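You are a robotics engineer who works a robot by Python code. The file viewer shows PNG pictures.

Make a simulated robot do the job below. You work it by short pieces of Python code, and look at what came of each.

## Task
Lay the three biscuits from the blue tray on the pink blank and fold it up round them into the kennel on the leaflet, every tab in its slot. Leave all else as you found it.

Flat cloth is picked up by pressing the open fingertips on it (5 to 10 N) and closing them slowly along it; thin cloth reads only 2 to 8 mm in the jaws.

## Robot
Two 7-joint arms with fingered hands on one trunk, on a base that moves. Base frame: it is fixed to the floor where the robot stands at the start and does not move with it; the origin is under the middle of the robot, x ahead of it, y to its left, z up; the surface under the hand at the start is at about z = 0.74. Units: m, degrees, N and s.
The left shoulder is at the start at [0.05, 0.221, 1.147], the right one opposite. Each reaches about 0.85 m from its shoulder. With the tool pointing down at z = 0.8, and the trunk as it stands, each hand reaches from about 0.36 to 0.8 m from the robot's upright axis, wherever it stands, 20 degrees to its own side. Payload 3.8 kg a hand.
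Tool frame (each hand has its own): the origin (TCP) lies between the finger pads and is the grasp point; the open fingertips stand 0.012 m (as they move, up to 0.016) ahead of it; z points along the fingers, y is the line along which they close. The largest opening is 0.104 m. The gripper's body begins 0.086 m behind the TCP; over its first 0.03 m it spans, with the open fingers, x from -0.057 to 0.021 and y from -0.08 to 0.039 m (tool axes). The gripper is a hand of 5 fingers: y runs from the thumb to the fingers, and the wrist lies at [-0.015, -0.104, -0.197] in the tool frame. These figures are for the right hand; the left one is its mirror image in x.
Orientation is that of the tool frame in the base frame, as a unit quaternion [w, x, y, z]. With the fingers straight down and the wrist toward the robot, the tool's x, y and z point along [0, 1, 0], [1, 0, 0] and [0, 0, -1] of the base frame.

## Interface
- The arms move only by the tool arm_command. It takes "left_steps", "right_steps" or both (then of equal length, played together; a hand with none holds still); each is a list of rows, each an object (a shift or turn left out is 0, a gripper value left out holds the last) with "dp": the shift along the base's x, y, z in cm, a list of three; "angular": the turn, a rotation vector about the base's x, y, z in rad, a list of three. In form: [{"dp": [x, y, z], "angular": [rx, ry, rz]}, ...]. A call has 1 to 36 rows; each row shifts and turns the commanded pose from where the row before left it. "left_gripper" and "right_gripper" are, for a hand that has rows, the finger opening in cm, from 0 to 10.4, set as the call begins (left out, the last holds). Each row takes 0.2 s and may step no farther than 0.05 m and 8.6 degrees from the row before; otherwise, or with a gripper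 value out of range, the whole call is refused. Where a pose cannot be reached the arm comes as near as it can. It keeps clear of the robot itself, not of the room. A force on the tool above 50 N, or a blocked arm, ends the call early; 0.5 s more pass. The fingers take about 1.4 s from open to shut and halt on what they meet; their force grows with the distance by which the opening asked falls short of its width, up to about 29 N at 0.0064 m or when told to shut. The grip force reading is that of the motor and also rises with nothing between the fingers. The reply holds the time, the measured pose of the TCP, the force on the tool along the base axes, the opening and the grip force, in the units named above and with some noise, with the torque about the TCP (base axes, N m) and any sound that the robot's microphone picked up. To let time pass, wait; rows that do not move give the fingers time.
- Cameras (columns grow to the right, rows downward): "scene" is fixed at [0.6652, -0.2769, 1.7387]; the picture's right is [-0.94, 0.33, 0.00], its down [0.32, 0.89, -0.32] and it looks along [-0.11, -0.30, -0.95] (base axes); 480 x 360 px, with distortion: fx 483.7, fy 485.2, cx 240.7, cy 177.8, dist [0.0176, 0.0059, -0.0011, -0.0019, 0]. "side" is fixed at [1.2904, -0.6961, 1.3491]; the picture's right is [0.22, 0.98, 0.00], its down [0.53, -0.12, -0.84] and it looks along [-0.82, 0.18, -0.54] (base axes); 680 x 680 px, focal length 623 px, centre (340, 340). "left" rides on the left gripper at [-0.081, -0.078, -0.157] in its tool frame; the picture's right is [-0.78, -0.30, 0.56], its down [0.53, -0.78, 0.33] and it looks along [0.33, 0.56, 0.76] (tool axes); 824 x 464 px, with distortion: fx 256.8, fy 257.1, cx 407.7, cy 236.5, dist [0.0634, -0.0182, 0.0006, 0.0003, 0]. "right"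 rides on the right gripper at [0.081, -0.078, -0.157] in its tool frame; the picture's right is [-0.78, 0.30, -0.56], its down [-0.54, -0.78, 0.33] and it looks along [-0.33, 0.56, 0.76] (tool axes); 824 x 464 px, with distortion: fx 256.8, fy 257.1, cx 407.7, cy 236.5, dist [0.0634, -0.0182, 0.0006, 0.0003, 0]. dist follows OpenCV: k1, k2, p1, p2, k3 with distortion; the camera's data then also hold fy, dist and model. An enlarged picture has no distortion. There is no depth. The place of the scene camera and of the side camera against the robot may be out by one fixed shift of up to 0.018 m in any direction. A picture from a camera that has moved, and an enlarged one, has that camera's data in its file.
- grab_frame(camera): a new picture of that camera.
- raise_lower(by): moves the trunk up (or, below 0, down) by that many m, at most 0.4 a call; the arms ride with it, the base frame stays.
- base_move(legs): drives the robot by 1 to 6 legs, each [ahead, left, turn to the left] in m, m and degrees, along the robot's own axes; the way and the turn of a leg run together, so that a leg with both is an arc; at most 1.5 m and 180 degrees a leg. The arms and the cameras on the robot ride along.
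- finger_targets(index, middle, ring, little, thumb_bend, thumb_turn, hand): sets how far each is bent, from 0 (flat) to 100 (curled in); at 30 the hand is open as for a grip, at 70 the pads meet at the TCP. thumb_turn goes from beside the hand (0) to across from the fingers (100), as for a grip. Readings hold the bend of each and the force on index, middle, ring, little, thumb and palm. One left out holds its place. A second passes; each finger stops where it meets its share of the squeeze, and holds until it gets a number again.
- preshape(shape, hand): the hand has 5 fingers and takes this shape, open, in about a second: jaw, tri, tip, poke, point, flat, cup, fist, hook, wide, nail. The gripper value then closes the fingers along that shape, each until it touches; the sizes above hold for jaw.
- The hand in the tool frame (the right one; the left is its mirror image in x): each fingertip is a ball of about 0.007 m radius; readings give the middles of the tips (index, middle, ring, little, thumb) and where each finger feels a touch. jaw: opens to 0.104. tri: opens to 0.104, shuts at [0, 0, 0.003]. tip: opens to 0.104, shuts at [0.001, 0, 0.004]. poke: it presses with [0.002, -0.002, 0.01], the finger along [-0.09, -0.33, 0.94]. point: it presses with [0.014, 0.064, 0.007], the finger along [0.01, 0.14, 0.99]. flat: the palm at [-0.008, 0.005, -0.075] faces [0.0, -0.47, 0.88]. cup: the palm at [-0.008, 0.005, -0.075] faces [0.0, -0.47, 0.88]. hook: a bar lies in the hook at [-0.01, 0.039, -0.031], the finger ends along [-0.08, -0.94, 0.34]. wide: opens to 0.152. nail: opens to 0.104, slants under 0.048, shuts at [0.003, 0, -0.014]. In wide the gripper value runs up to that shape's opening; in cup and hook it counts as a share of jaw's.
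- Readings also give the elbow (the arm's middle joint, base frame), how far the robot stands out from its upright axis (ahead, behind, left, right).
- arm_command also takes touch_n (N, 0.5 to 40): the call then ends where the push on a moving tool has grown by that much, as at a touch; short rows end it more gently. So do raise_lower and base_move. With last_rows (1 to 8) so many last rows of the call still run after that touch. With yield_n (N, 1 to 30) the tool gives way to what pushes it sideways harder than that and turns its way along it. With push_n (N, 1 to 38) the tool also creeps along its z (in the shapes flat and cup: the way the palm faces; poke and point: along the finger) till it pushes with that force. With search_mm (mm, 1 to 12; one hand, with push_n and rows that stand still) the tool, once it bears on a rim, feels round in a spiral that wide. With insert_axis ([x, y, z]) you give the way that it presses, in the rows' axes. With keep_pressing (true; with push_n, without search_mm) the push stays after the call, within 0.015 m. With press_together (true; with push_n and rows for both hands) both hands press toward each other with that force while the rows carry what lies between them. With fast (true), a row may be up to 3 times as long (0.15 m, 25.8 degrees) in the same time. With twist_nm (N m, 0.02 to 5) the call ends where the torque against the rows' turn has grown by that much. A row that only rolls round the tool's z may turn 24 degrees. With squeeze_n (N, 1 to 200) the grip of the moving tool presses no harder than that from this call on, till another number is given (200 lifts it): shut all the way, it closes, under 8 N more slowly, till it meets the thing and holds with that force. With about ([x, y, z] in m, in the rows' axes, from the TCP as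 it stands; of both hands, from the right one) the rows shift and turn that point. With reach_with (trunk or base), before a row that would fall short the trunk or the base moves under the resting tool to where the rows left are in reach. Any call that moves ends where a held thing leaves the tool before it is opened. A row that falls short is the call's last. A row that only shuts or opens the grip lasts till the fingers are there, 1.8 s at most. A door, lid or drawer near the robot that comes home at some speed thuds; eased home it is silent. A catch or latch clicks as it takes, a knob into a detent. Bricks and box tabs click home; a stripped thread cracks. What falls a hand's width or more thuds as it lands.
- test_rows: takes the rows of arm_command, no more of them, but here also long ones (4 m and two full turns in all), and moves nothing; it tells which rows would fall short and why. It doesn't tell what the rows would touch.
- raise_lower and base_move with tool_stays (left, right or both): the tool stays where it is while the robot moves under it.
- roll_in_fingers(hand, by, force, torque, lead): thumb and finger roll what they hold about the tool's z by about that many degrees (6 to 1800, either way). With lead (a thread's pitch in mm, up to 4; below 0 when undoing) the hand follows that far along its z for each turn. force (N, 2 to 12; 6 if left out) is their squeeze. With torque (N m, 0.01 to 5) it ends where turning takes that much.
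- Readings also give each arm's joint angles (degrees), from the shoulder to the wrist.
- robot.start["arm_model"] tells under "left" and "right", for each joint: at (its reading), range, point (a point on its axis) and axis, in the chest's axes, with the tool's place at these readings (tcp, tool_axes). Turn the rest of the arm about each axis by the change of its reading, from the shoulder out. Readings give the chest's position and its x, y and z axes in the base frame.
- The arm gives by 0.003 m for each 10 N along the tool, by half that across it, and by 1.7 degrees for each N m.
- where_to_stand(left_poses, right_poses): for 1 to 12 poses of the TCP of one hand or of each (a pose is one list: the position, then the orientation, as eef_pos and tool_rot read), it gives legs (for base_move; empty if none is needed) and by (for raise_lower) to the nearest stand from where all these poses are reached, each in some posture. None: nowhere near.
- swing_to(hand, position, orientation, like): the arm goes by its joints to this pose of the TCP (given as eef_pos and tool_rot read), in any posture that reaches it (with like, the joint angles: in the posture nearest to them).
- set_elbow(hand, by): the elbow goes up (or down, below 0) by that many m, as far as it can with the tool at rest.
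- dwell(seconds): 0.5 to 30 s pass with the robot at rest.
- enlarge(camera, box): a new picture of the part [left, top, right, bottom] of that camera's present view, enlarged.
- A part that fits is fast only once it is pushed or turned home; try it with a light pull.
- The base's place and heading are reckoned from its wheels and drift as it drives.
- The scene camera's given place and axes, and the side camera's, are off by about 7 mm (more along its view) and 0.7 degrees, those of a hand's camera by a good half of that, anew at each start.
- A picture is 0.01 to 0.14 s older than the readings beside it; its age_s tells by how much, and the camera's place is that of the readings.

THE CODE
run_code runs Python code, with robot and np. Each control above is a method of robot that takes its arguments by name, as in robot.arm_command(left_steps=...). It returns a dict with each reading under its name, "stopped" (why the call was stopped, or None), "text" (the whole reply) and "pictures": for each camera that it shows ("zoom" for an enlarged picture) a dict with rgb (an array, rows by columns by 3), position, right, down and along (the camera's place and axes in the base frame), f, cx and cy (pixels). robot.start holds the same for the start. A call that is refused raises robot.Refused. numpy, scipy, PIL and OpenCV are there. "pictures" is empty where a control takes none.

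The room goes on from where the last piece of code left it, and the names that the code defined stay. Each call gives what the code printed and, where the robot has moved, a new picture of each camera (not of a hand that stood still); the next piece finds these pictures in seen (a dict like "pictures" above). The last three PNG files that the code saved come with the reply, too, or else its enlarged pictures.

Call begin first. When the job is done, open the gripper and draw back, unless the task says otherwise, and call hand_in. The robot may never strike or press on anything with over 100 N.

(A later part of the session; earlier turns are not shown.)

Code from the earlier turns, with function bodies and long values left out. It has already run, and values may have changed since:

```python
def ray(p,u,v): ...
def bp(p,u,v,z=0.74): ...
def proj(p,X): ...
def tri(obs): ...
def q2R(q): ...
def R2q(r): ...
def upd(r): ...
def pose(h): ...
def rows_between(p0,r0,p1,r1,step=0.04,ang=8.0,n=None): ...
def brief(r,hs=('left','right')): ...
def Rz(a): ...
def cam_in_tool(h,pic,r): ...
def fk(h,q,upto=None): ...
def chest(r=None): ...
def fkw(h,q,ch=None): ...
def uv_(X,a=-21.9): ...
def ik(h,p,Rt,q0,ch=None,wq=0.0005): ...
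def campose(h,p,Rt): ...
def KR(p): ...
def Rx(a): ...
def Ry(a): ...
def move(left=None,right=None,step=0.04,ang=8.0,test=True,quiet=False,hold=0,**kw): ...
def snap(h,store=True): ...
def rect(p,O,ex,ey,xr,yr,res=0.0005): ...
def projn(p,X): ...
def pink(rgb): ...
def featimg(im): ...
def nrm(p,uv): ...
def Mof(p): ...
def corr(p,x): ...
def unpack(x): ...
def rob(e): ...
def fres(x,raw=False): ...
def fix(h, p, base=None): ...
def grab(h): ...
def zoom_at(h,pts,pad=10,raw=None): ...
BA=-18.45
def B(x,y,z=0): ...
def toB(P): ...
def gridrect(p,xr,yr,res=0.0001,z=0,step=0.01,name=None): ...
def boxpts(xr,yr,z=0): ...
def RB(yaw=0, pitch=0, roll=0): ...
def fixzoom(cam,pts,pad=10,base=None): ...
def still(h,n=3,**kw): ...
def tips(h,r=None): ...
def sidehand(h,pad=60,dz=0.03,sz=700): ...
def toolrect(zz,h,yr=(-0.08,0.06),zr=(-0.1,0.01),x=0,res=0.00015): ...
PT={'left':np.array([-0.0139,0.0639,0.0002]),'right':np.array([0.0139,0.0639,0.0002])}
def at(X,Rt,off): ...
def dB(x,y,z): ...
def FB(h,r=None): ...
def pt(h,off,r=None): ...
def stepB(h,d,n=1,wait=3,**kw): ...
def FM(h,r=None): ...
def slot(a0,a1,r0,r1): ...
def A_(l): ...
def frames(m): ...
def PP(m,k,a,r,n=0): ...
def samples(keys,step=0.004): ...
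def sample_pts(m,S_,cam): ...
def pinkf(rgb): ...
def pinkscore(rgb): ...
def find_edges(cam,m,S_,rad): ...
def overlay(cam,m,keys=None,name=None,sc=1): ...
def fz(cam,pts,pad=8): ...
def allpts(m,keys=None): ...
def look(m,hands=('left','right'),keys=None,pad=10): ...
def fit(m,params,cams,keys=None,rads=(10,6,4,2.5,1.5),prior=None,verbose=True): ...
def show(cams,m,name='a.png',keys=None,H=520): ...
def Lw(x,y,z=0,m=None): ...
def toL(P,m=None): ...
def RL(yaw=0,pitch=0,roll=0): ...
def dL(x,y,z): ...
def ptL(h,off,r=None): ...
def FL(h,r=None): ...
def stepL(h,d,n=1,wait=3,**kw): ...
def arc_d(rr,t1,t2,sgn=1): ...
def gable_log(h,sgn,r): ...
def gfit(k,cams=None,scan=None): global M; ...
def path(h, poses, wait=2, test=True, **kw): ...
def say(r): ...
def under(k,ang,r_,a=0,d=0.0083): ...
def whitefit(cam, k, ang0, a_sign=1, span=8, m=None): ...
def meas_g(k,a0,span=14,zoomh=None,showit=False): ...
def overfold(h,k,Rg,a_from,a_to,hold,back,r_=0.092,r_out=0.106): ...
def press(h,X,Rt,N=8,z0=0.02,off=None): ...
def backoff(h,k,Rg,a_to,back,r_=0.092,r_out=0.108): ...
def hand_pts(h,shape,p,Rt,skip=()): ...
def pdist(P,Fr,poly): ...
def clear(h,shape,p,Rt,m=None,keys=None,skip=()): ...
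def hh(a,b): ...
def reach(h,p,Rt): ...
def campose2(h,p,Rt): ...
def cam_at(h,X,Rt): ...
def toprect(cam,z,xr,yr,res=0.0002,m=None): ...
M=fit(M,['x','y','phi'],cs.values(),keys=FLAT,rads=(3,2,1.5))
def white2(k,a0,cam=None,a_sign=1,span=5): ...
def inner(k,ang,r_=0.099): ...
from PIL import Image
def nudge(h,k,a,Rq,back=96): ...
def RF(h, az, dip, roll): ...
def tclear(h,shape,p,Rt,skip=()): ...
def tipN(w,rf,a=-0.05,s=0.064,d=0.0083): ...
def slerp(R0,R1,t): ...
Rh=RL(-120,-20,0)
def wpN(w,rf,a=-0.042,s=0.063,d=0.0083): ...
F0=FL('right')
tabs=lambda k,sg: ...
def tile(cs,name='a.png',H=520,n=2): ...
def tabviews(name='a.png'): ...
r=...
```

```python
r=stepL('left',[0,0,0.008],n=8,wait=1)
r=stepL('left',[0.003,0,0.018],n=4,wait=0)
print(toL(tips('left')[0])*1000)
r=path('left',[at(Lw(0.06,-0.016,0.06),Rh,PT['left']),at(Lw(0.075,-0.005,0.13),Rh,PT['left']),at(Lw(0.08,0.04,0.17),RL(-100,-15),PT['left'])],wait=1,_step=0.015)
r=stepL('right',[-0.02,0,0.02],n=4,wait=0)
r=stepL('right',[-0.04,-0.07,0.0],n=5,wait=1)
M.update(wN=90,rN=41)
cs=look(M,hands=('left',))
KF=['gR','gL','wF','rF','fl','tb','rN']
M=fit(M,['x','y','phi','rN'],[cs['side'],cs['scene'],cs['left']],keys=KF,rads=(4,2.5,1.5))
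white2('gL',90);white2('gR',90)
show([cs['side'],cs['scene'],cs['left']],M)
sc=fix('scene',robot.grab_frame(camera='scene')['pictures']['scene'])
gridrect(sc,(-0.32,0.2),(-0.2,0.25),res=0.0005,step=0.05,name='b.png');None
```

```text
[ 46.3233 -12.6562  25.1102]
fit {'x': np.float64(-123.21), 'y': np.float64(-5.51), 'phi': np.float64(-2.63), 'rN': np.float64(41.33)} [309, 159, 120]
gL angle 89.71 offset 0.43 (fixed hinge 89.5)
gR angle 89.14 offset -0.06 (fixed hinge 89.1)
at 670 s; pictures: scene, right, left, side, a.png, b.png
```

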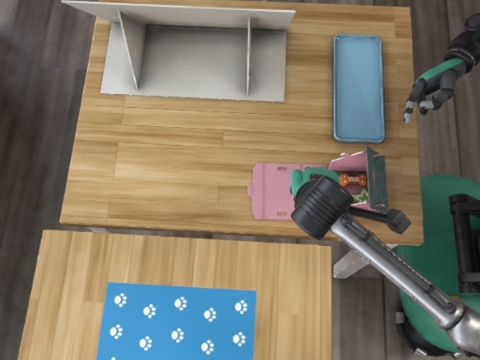

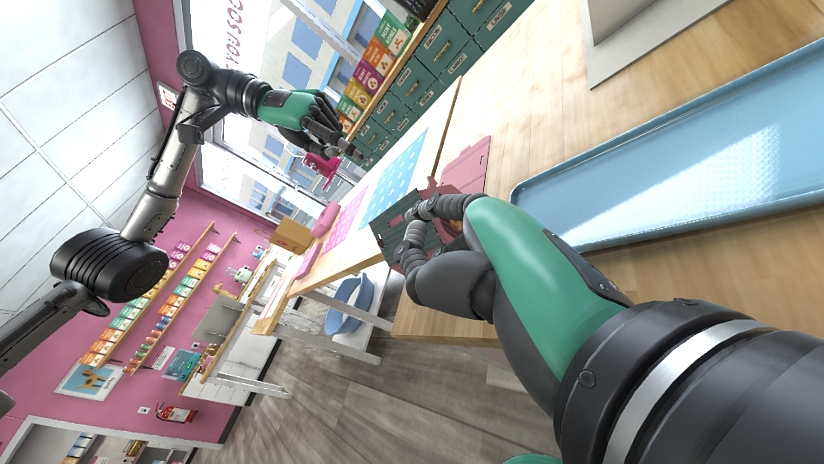

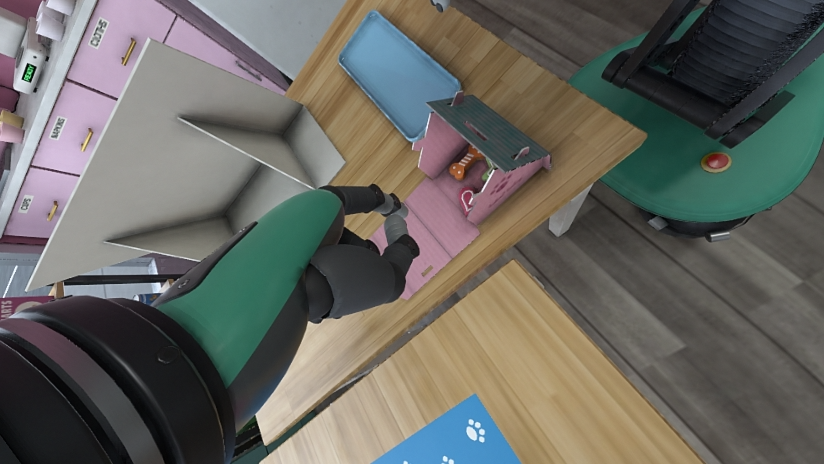

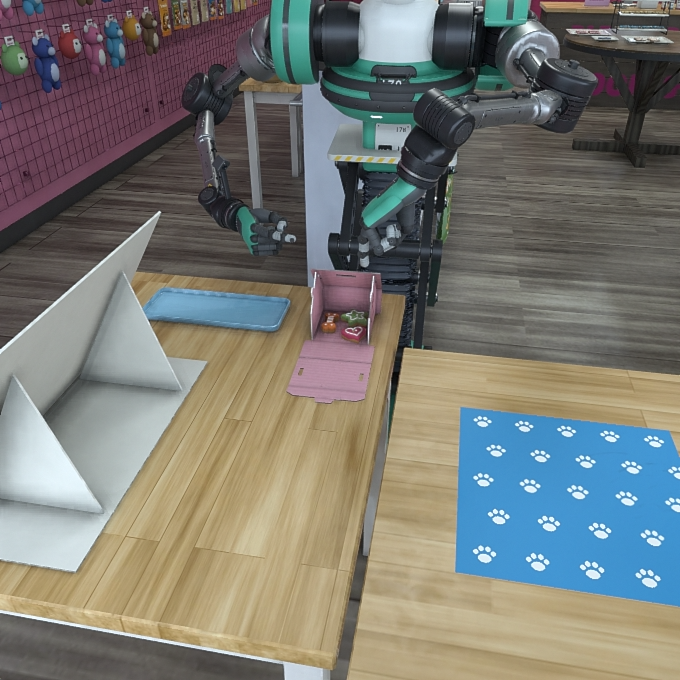

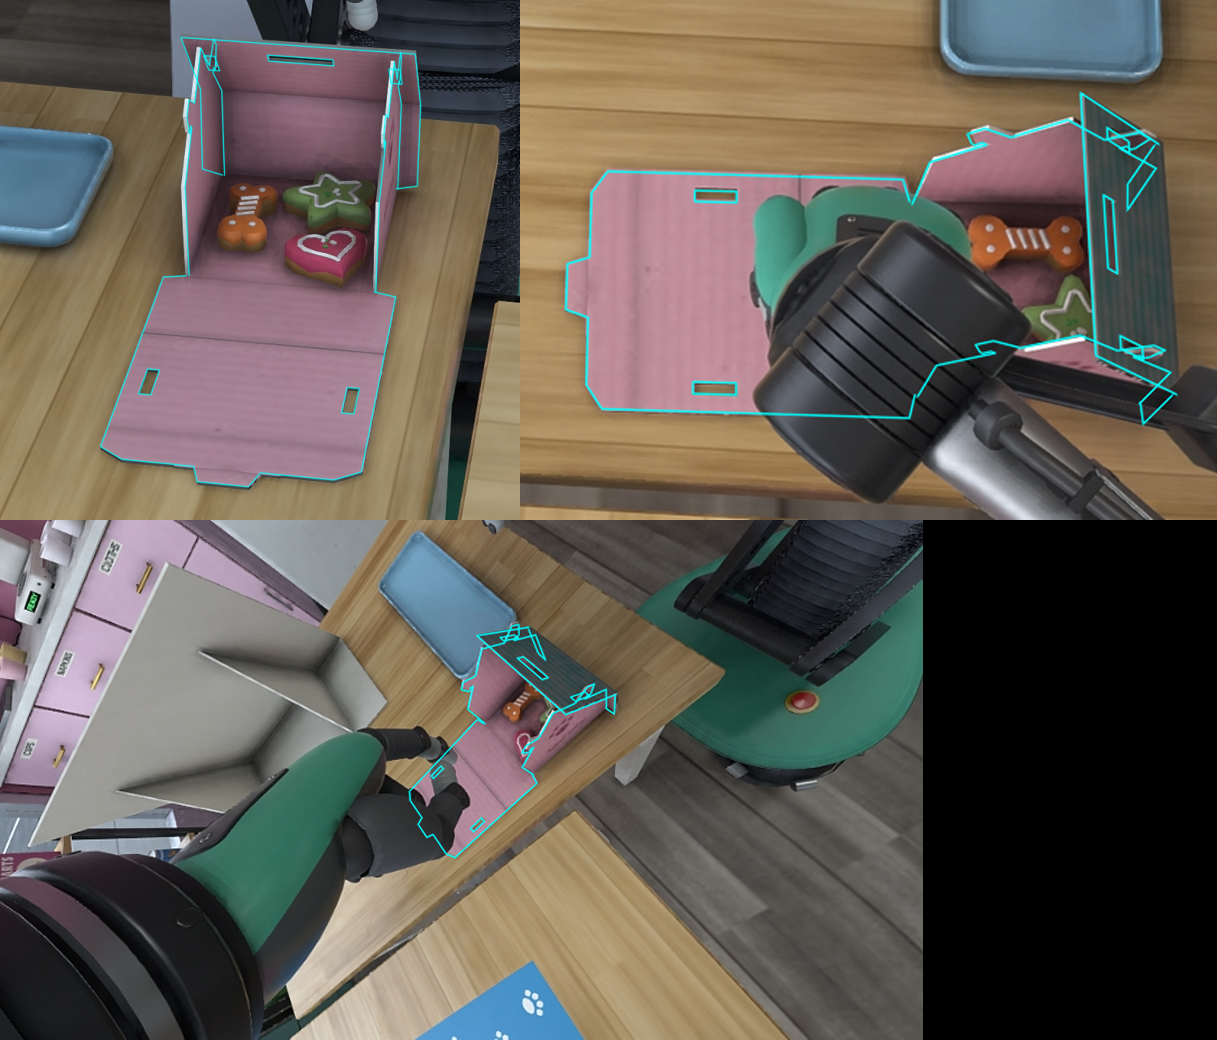

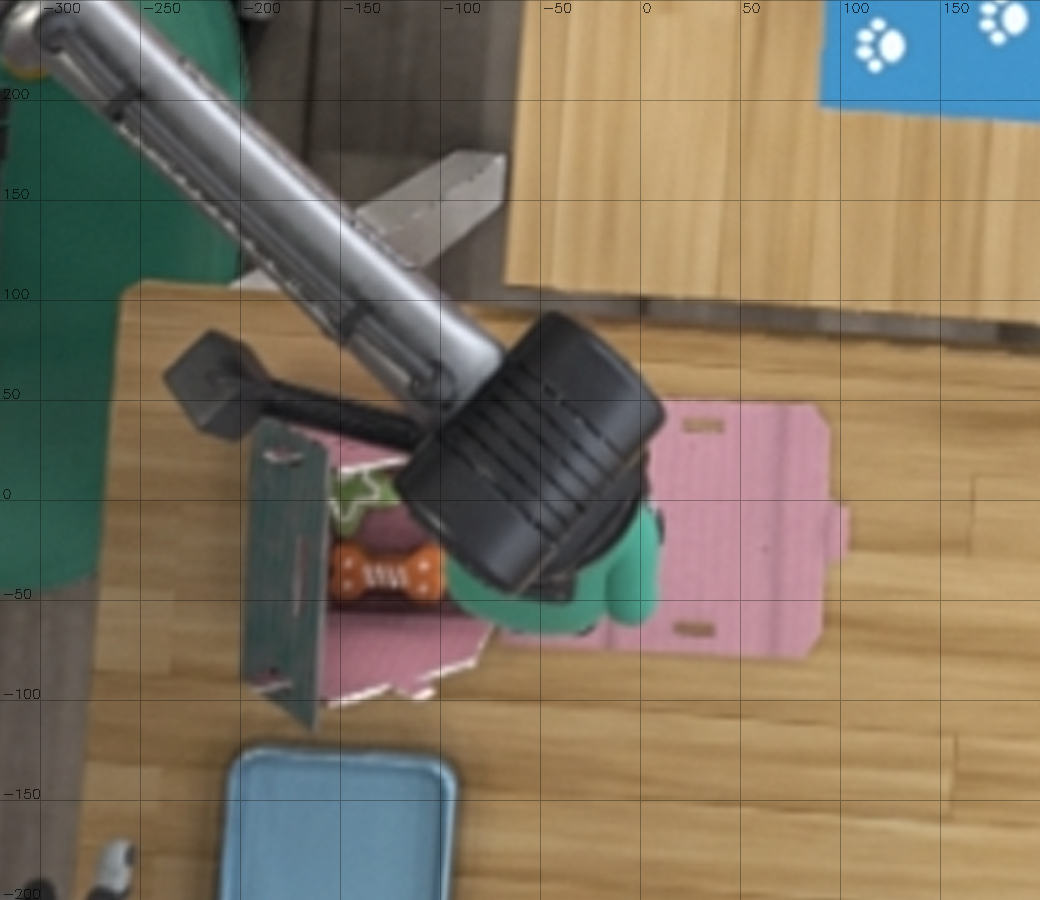

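```python
r=upd(robot.preshape(shape='tip',hand='left'))
r=upd(robot.arm_command(left_steps=[{'dp':[0,0,0]}]*4,left_gripper=6.5))
print(np.array(r['left_fingertips'])*1000,r['left_bend'])
for yaw in(-90,-80,-70):
    Rt=RL(yaw);p=Lw(0.088,0,0.012);print(yaw,reach('left',p,Rt),[ (toL(p+Rt.apply(t))*1000).round() for t in np.array(r['left_fingertips'])[[0,1,4]]])
```

```text
[[  0.2  40.    3.9]
 [  9.1  -3.8 -46.8]
 [ 24.4  -6.9 -55.2]
 [ 36.3  -7.6 -61.4]
 [  0.  -40.4   3. ]] [44.0, 93.0, 95.0, 96.0, 45.0, 100.0]
-90 0.598 [array([ 88., -40.,   8.]), array([97.,  4., 59.]), array([88., 40.,  9.])]
-80 0.581 [array([ 95., -39.,   8.]), array([96.,  5., 59.]), array([81., 40.,  9.])]
-70 0.566 [array([102., -38.,   8.]), array([95.,  7., 59.]), array([74., 38.,  9.])]
at 672 s; pictures: scene, left, side
```

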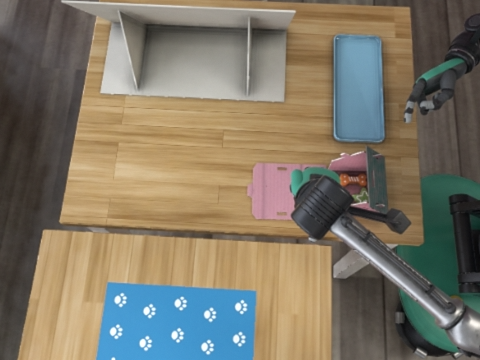

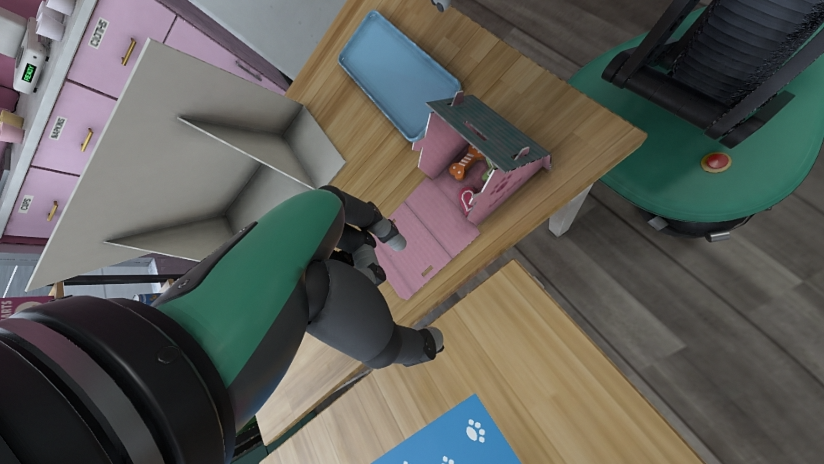

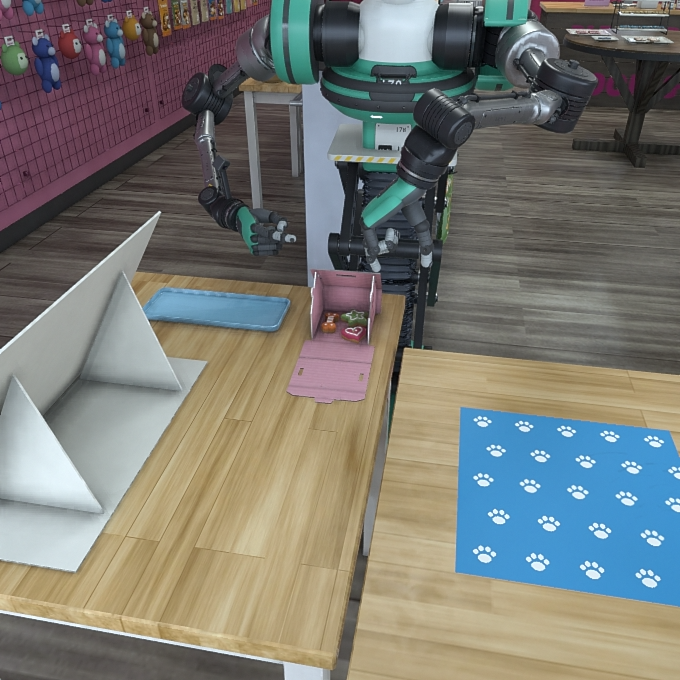

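```python
r=stepL('right',[0,-0.04,0.0],n=3,wait=0)
Rd=RL(-88,-0.6)
r=path('left',[(Lw(0.095,0.01,0.16),Rd),(Lw(0.092,0,0.08),Rd),(Lw(0.087,0,0.028),Rd)],wait=2,_step=0.015)
print((np.array([toL(t) for t in tips('left')])*1000).round(1)[[0,4]])
r=upd(robot.arm_command(left_steps=[{'dp':[0,0,-0.12]}]*20,touch_n=2));print(r['stopped'],(np.array([toL(t) for t in tips('left')])*1000).round(1)[[0,4]],r['left_finger forces'])
r=still('left',8,push_n=5,keep_pressing=True);print((np.array([toL(t) for t in tips('left')])*1000).round(1)[[0,4]],r['left_finger forces'],FL('left'))
def carry_rows(h,m0,ms):
    p,R0=pose(h);pl=toL(p,m0);rows=[];pp,rp=p,R0
    for m in ms:
        p1=Lw(*pl,m=m);R1=Rz(m['phi']-m0['phi'])*R0
        rows.append({'dp':[float(a) for a in (p1-pp)*100],'angular':[float(a) for a in (R1*rp.inv()).as_rotvec()]});pp,rp=p1,R1
    return rows
def lerpM(m0,x,y,phi,n): return [dict(m0,x=m0['x']+(x-m0['x'])*t,y=m0['y']+(y-m0['y'])*t,phi=m0['phi']+(phi-m0['phi'])*t) for t in np.arange(1,n+1)/n]
ms1=lerpM(M,-0.172,-0.016,5,10);ms2=lerpM(ms1[-1],-0.175,-0.018,86,26)
print(robot.test_rows(left_steps=carry_rows('left',M,ms1+ms2))['text'][:400])
```

```text
[[ 88.2 -44.2  24.3]
 [ 85.6  36.1  26.4]]
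stopped in row 15 (left hand): the force on the tool changed by as much as was asked; the commanded pose now lies on the row's line, as far along as the tool got [[ 87.3 -41.4   8.2]
 [ 85.   37.3  10. ]] [1.0, 0.1, 0.1, 0.0, 0.0, 0.0]
[[ 87.7 -42.6   8.3]
 [ 86.7  37.8   8.6]] [4.0, 0.1, 0.0, 0.1, 1.2, 0.0] [-0.7545  0.8452  4.42  ]
every row is in reach
left fingertips at the last pose, as now bent (base frame): [[0.368, -0.41, 0.748], [0.331, -0.387, 0.798], [0.334, -0.371, 0.806], [0.337, -0.36, 0.813], [0.293, -0.382, 0.749]]
at 683 s; pictures: scene, right, left, side
```

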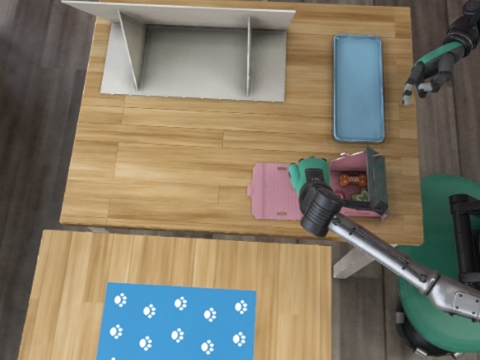

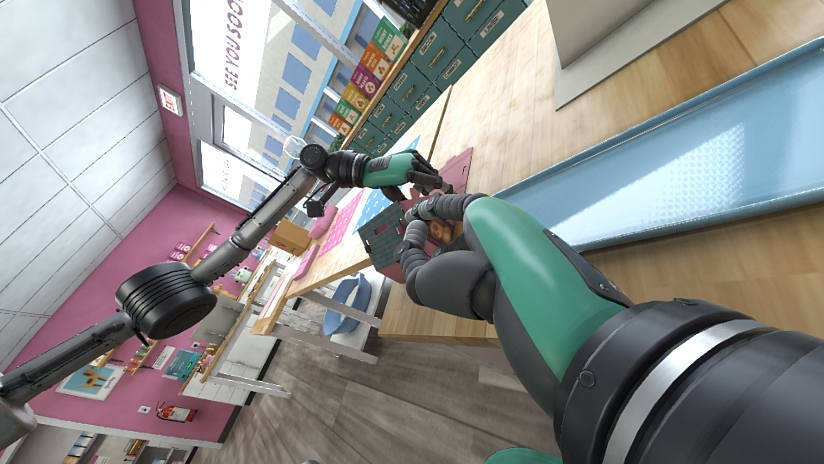

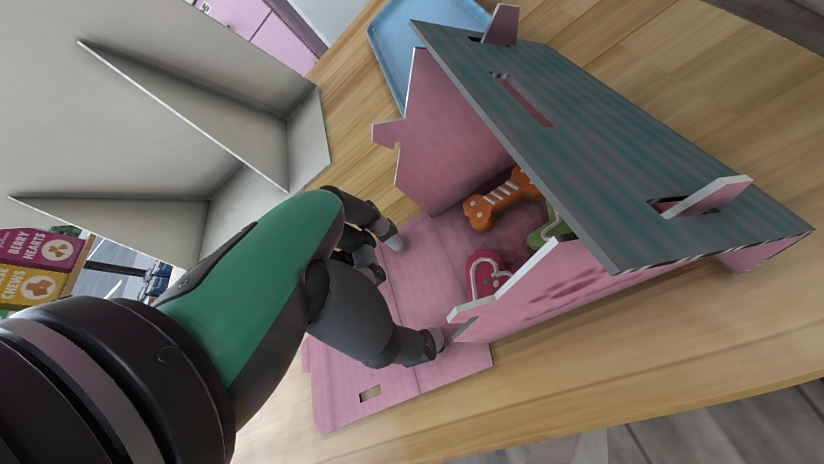

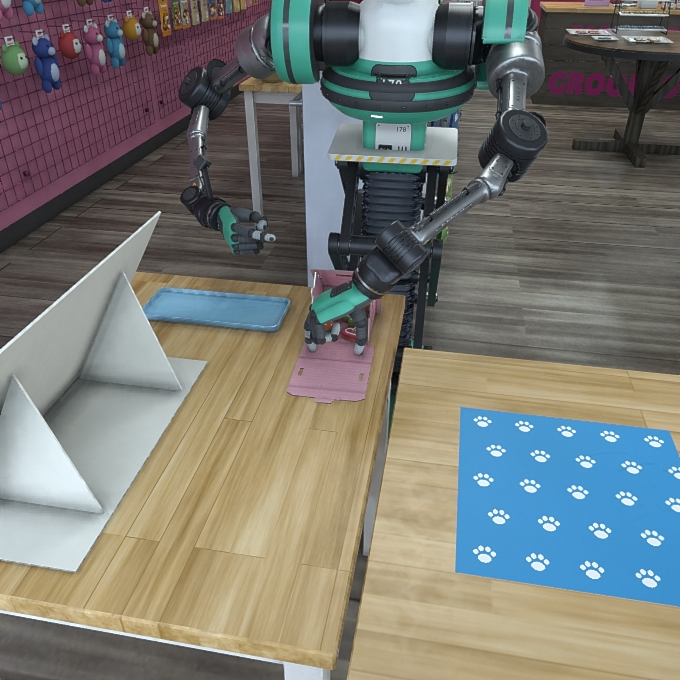

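```python
axx=Rz(BA+M['phi']).apply([1,0,0])
r=upd(robot.arm_command(left_steps=[{'dp':[0,0,0],'angular':[float(a) for a in -axx*np.radians(0.7)]}]+[{'dp':[0,0,0]}]*5,push_n=6,keep_pressing=True));print(r['left_finger forces'],FL('left'))
r=upd(robot.arm_command(left_steps=carry_rows('left',M,ms1)+[{'dp':[0,0,0]}]*3,push_n=6,keep_pressing=True));say(r);print(r['stopped'],r['left_finger forces'],FL('left'))
M=dict(ms1[-1])
cs=look(M,hands=('left',))
M=fit(M,['x','y','phi'],[cs['side'],cs['scene']],keys=KF,rads=(8,4,2.5,1.5))
print((np.array([toL(t) for t in tips('left')])*1000).round(1)[[0,4]])
show([cs['side'],cs['scene']],M)
```

```text
[3.2, 0.0, 0.1, 0.0, 2.7, 0.1] [-0.5354  0.6939  6.09  ]
None [4.2, 0.1, 0.0, 0.1, 3.5, 0.0] [0.3905 0.0434 6.54  ]
fit {'x': np.float64(-164.37), 'y': np.float64(-9.11), 'phi': np.float64(0.08)} [104, 50]
[[ 83.  -35.6   9.1]
 [ 75.1  32.6   9.4]]
at 687 s; pictures: scene, left, side, a.png
```

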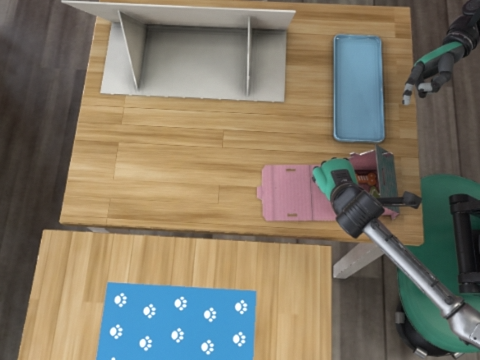

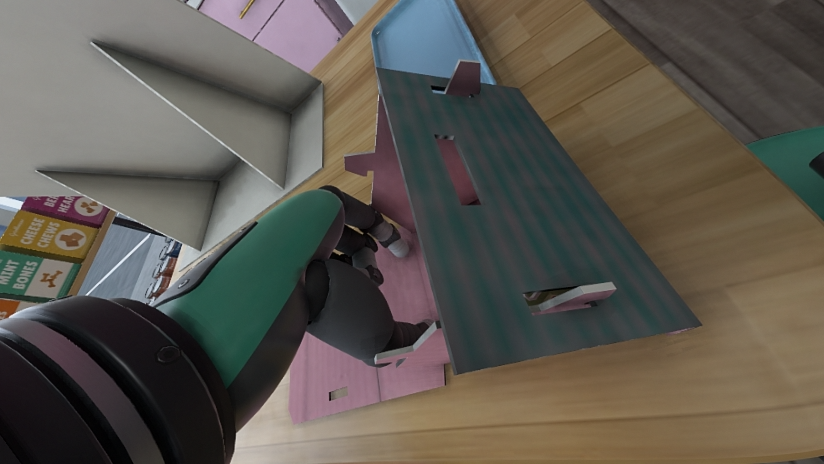

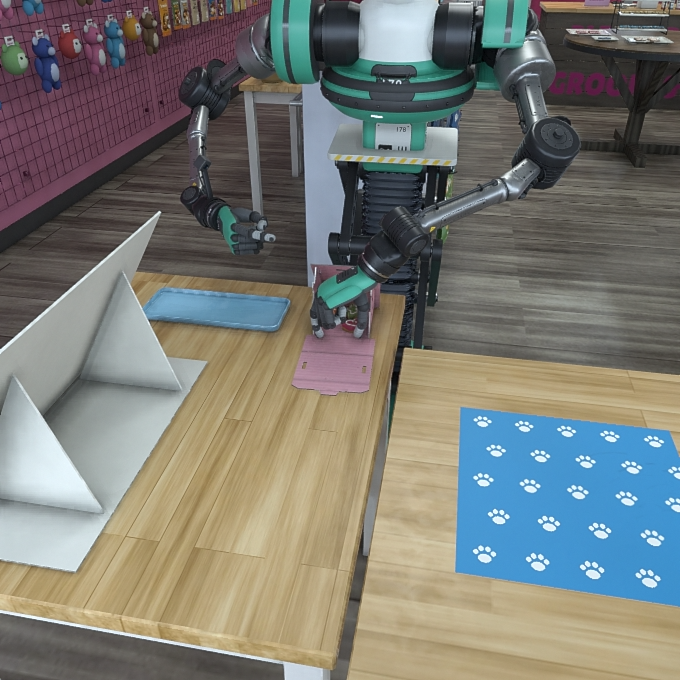

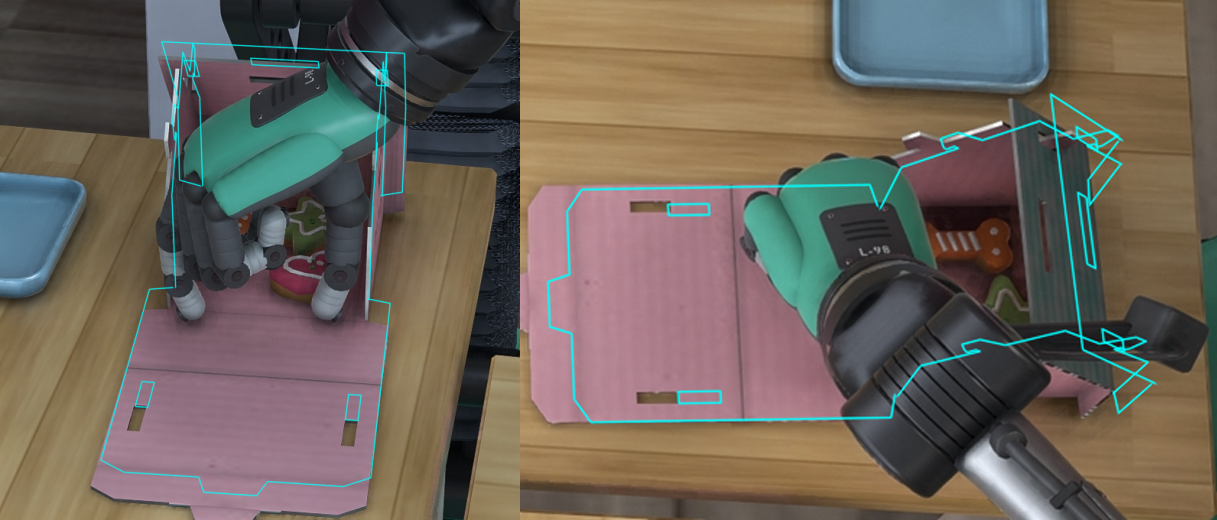

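```python
M.update(x=-0.144,y=-0.010,phi=1)
cs=look(M,hands=('left',))
M=fit(M,['x','y','phi'],[cs['side'],cs['scene']],keys=KF,rads=(8,4,2.5,1.5))
print((np.array([toL(t) for t in tips('left')])*1000).round(1)[[0,4]],r.get('left_touch'),np.array(r['left_fingertips'])[[0,4]])
white2('gL',90);white2('gR',90)
show([cs['side'],cs['scene'],cs['left']],M)
```

```text
fit {'x': np.float64(-143.7), 'y': np.float64(-7.75), 'phi': np.float64(-0.53)} [238, 151]
[[ 62.7 -36.2   9.1]
 [ 54.1  31.8   9.4]] [[-0.0041, 0.0362, 0.0128], None, None, None, [-0.0042, -0.0389, 0.0107]] [[ 0.0002  0.0332  0.0036]
 [ 0.0004 -0.0354  0.0029]]
gL angle 89.52 offset 0.31 (fixed hinge 88.4)
gR angle 89.15 offset -0.32 (fixed hinge 88.9)
at 687 s; pictures: a.png
```

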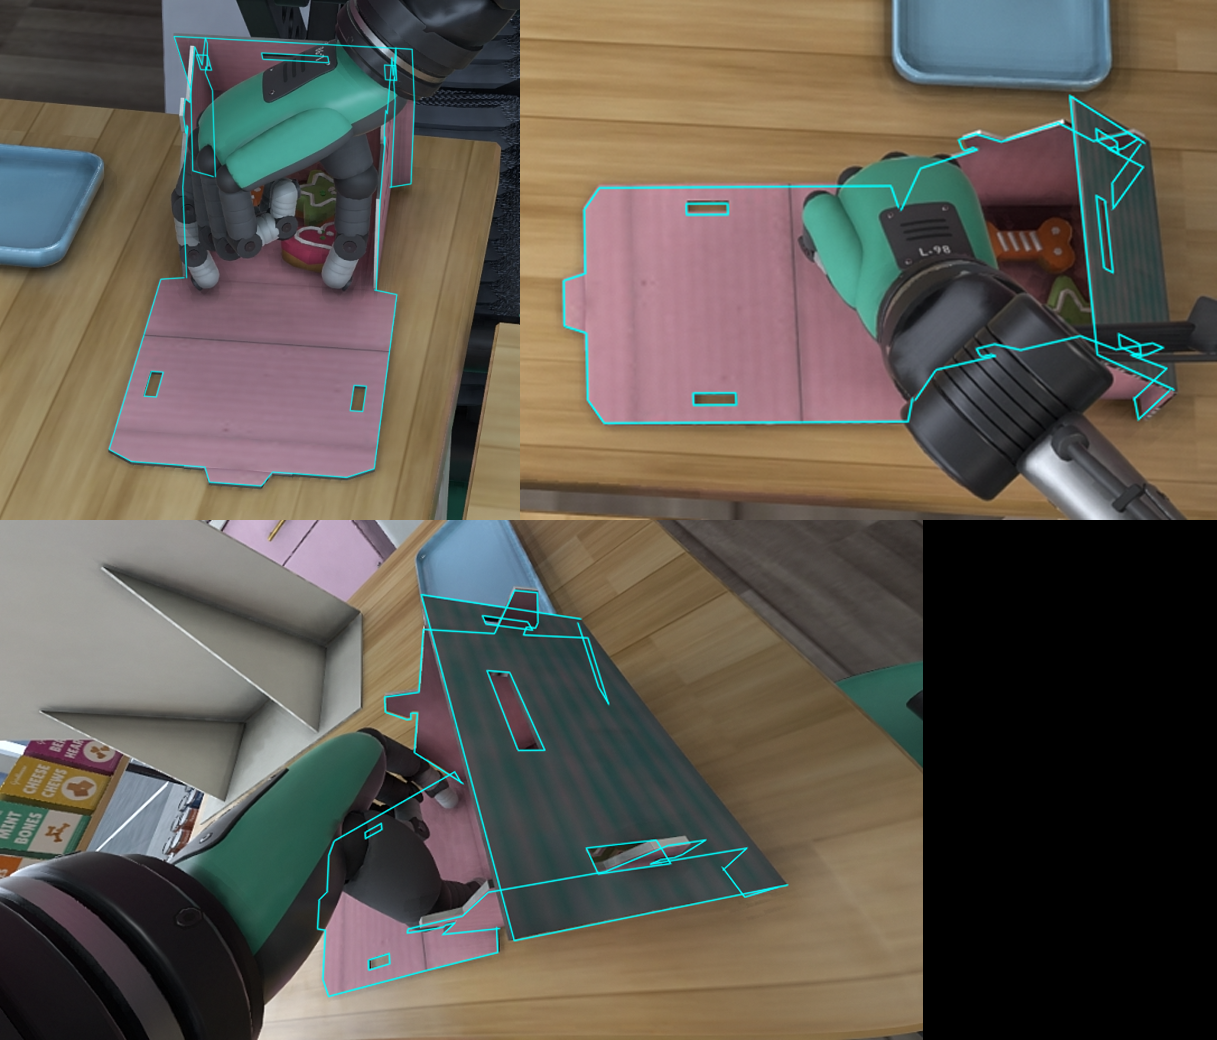

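```python
r=stepL('left',[0,0,0.007],n=7,wait=1)
r=stepL('left',[0.04,0,0.008],n=8,wait=1)
r=upd(robot.finger_targets(hand='left',index=31,thumb_bend=35));r=upd(robot.dwell(seconds=0.6))
print(np.array(r['left_fingertips'])[[0,4]]*1000,r['left_bend'])
print((np.array([toL(t) for t in tips('left')])*1000).round(1)[[0,4]])
```

```text
[[ -4.9  56.    4.5]
 [  3.7 -52.9   3.1]] [32.0, 93.0, 95.0, 96.0, 33.0, 99.0]
[[100.7 -59.   18.1]
 [ 95.3  50.1  19.5]]
at 693 s; pictures: scene, left, side
```

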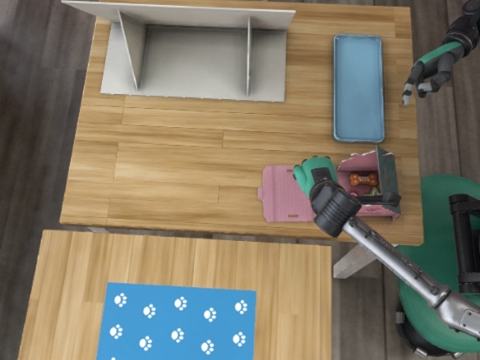

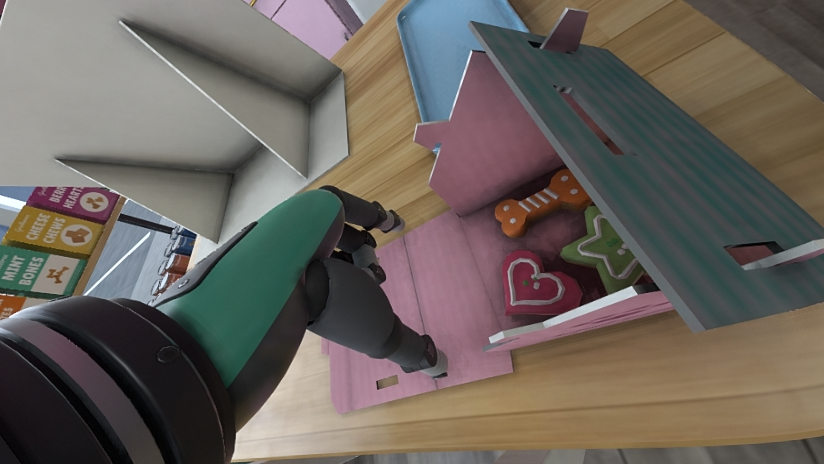

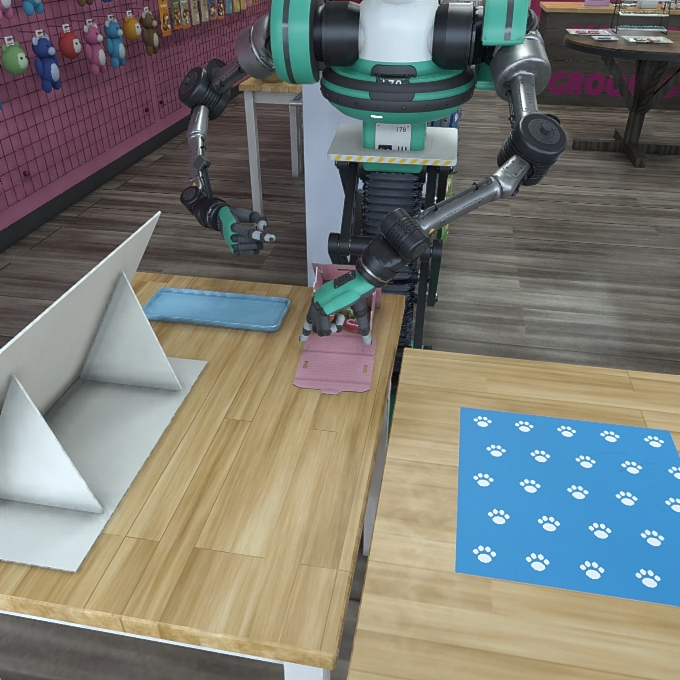

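```python
ft=np.array(r['left_fingertips']);mid=(ft[0]+ft[4])/2
Rd=RL(-77.5,0.75)
r=path('left',[at(Lw(0.0915,0,0.017),Rd,mid)],wait=4,_step=0.004)
def tl(h,idx=(0,4),n=3):
    T=[]
    for i in range(n):
        rr=upd(robot.dwell(seconds=0.5));T.append([toL(t) for t in tips(h)])
    return (np.mean(T,0)*1000).round(1)[list(idx)]
T=tl('left');print(T)
e=np.array([91.5,0])-T.mean(0)[:2]
r=stepL('left',[e[0]/1000,e[1]/1000,-0.003],n=2,wait=2)
r=upd(robot.arm_command(left_steps=[{'dp':[0,0,-0.1]}]*14,touch_n=2));print(r['stopped'],r['left_finger forces'])
r=still('left',8,push_n=5,keep_pressing=True);print(tl('left'),r['left_finger forces'],FL('left'))
ft=np.array(r['left_fingertips']);print([None if t is None else ((np.array(t)-ft[i])*1000).round(1) for i,t in enumerate(r['left_touch'])])
z=fz('side',[Lw(0.09,0,0.0)],50);Image.fromarray(z['rgb']).save('a.png')
```

```text
[[ 98.  -54.2  17.7]
 [ 83.1  54.1  17.1]]
stopped in row 10 (left hand): the force on the tool changed by as much as was asked; the commanded pose now lies on the row's line, as far along as the tool got [0.0, 0.1, 0.0, 0.0, 1.7, 0.0]
[[ 99.4 -55.5   7.1]
 [ 79.8  53.7   5.7]] [0.0, 0.0, 0.0, 0.0, 4.4, 0.1] [-1.9317  0.6046  5.83  ]
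[None, None, None, None, array([0.3, 0.5, 6.7])]
at 703 s; pictures: scene, left, side, a.png
```

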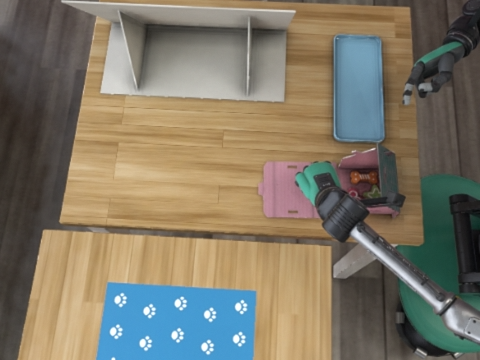

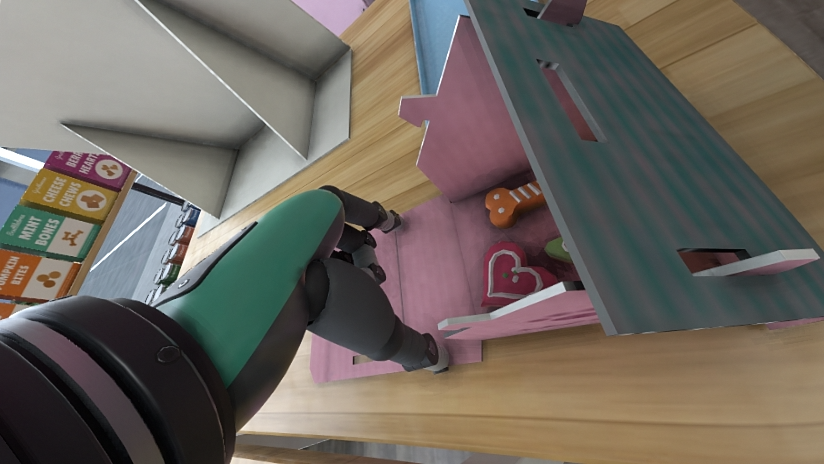

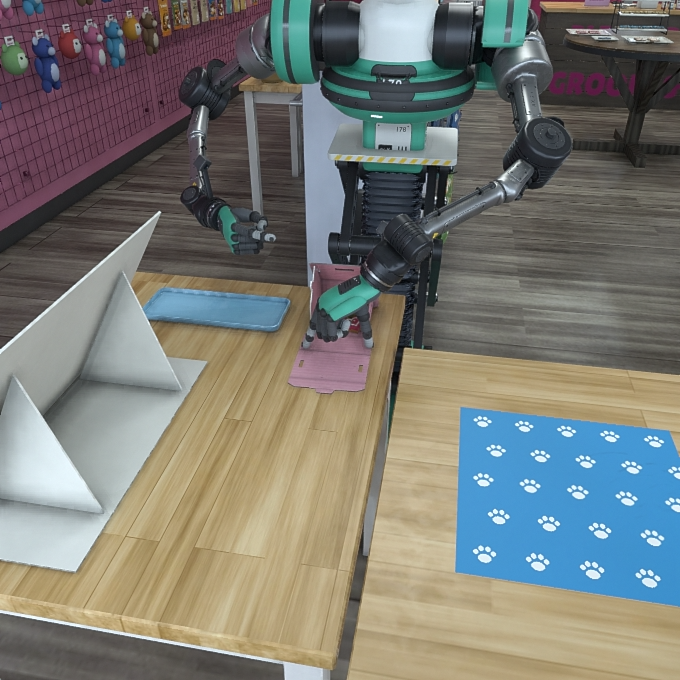

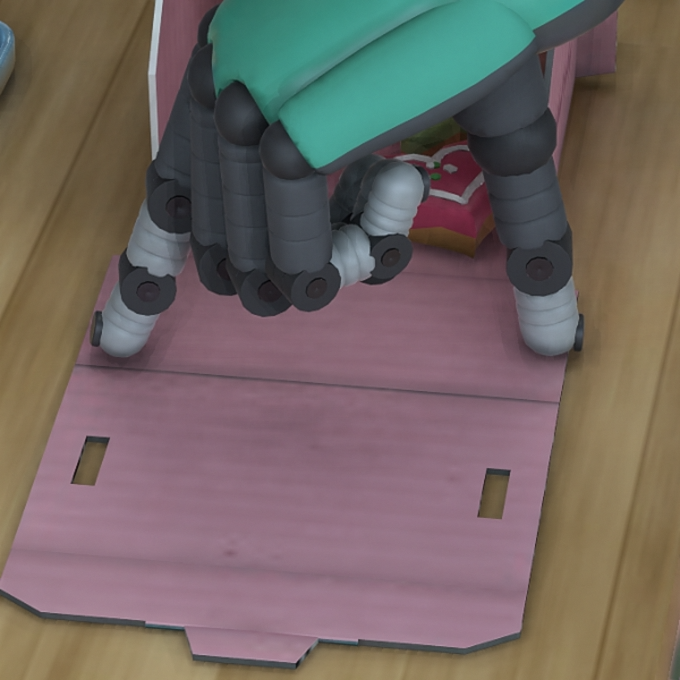

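```python
for i in range(4):
    ff=r['left_finger forces'];d=ff[4]-ff[0]
    if abs(d)<1.2: break
    r=upd(robot.arm_command(left_steps=[{'dp':[0,0,0],'angular':[float(a) for a in axx*np.radians(0.6*np.sign(d))]}]+[{'dp':[0,0,0]}]*4,push_n=5,keep_pressing=True));print(r['left_finger forces'],FL('left'))
ft=np.array(r['left_fingertips']);print([None if t is None else ((np.array(t)-ft[i])*1000).round(1) for i,t in enumerate(r['left_touch'])])
def refit(keys=None,rads=(8,4,2.5,1.5),params=('x','y','phi'),hands=(),name='a.png'):
    global M
    cs=look(M,hands=hands,pad=25)
    M=fit(M,list(params),list(cs.values()),keys=keys or KF,rads=rads)
    show(list(cs.values()),M,name=name);return cs
refit();print(tl('left'))
```

```text
[2.1, 0.1, 0.0, 0.1, 6.9, 0.0] [0.5171 0.4951 5.19  ]
[4.9, 0.0, 0.0, 0.0, 0.1, 0.0] [-0.3031 -0.7176  4.7   ]
[1.2, 0.0, 0.0, 0.1, 2.5, 0.0] [0.5702 0.8941 4.85  ]
[1.4, 0.0, 0.0, 0.0, 4.1, 0.0] [-0.3704 -0.9523  3.64  ]
[array([-0.6,  0.5,  6. ]), None, None, None, array([-1.7, -3.4,  5.8])]
fit {'x': np.float64(-146.47), 'y': np.float64(-11.01), 'phi': np.float64(-1.89)} [234, 158]
[[103.4 -50.2   6.6]
 [ 82.6  58.3   7.7]]
at 711 s; pictures: scene, left, side, a.png
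```

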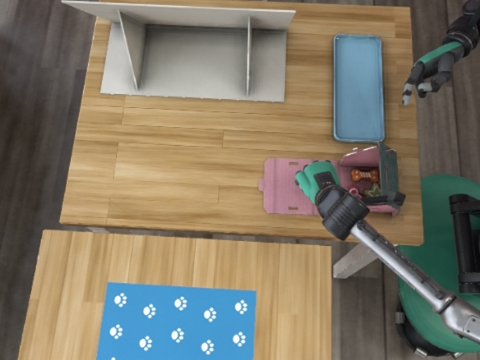

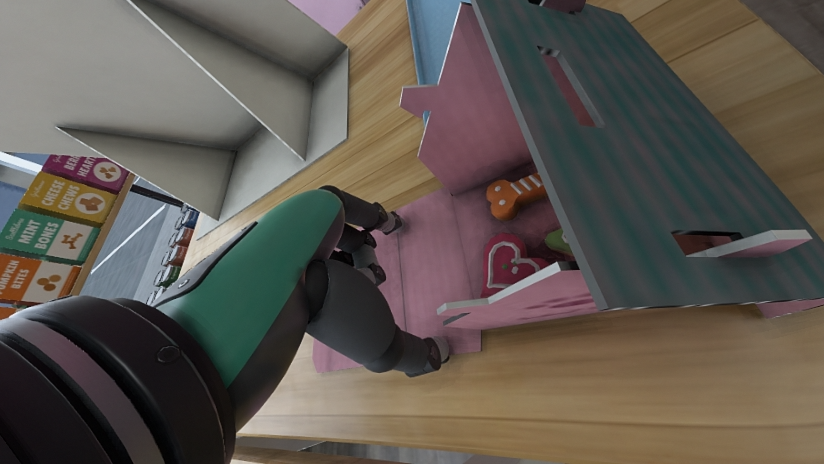

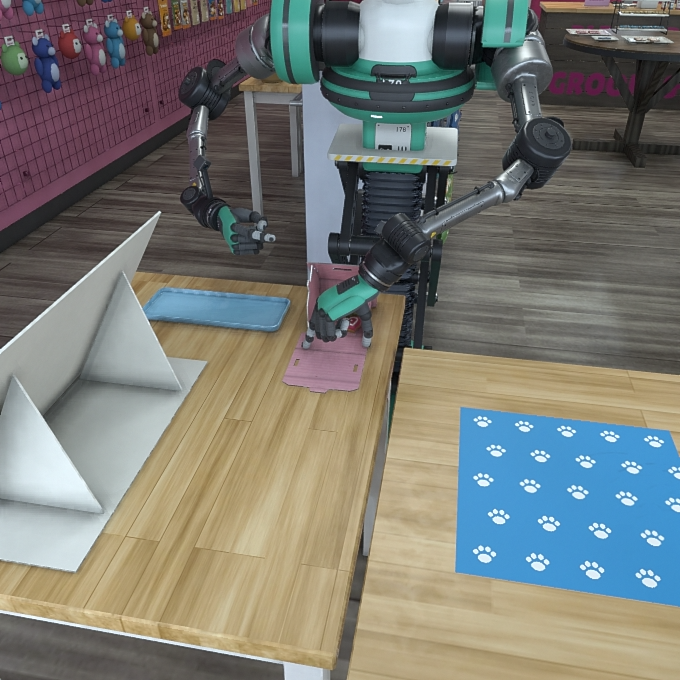

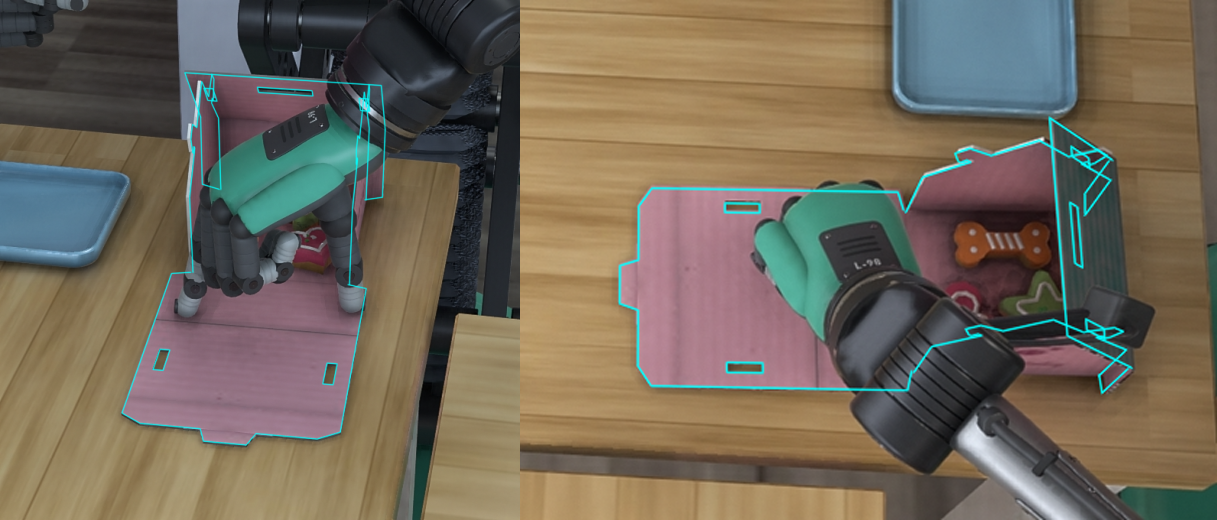

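```python
r=stepL('left',[0,0,0.008],n=8,wait=1)
r=stepL('left',[0.02,0,0.03],n=5,wait=1)
r=upd(robot.preshape(shape='point',hand='left'))
refit();white2('gL',90);white2('gR',90)
msT=lerpM(M,-0.175,-0.015,86,30)
def poseIn(m,X,yaw,pit,roll,h): return at(Lw(*X,m=m),RB(yaw+m['phi'],pit,roll),PT[h])
KB=['gL','gR','wN','rN']
for i in (0,10,20,30):
    m=([M]+msT)[i];t=i/30
    a=poseIn(m,(0.083,0.03,0.0065),-88,0,0,'left');b=poseIn(m,(-0.0645,-0.048,0.02),25-45*t,25,0,'right')
    print(i,clear('left','point',*a,m=m,keys=KB),reach('left',*a),'|',clear('right','point',*b,m=m,keys=KB,skip=(19,)),tclear('right','point',*b),reach('right',*b),hh(('left','point',*a),('right','point',*b)))
```

```text
fit {'x': np.float64(-147.85), 'y': np.float64(-16.63), 'phi': np.float64(-3.17)} [230, 118]
gL angle 88.75 offset 0.45 (fixed hinge 87.6)
gR angle 89.32 offset -0.78 (fixed hinge 88.9)
0 {'gL': (17.2, 22), 'gR': (77.1, 19), 'wN': (122.1, 21), 'rN': (75.9, 9), 'table': (1.7, 19)} 0.567 | {'gL': (95.2, 18), 'gR': (10.4, 18), 'wN': (9.0, 18), 'rN': (17.1, 18), 'table': (18.2, 1)} {'table': 12.5, 't2': 210.4, 'tray': 40.0, 'leaf': 271.2} 0.335 (152.5, 18, 19)
10 {'gL': (17.2, 22), 'gR': (77.1, 19), 'wN': (122.1, 21), 'rN': (75.9, 9), 'table': (1.7, 19)} 0.456 | {'gL': (93.0, 18), 'gR': (11.1, 18), 'wN': (9.8, 18), 'rN': (17.8, 18), 'table': (18.2, 1)} {'table': 12.5, 't2': 218.4, 'tray': 12.0, 'leaf': 220.7} 0.372 (152.5, 18, 19)
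20 {'gL': (17.2, 22), 'gR': (77.1, 19), 'wN': (122.1, 21), 'rN': (75.9, 9), 'table': (1.7, 19)} 0.364 | {'gL': (90.4, 18), 'gR': (11.4, 18), 'wN': (9.9, 18), 'rN': (17.9, 18), 'table': (18.2, 1)} {'table': 12.5, 't2': 210.1, 'tray': 2.7, 'leaf': 165.7} 0.431 (152.4, 18, 19)
30 {'gL': (17.2, 22), 'gR': (77.1, 19), 'wN': (122.1, 21), 'rN': (75.9, 9), 'table': (1.7, 19)} 0.336 | {'gL': (84.3, 22), 'gR': (11.4, 18), 'wN': (9.3, 18), 'rN': (17.4, 18), 'table': (18.2, 1)} {'table': 12.5, 't2': 186.8, 'tray': 2.7, 'leaf': 117.2} 0.493 (152.3, 18, 19)
at 715 s; pictures: scene, left, side, a.png
```

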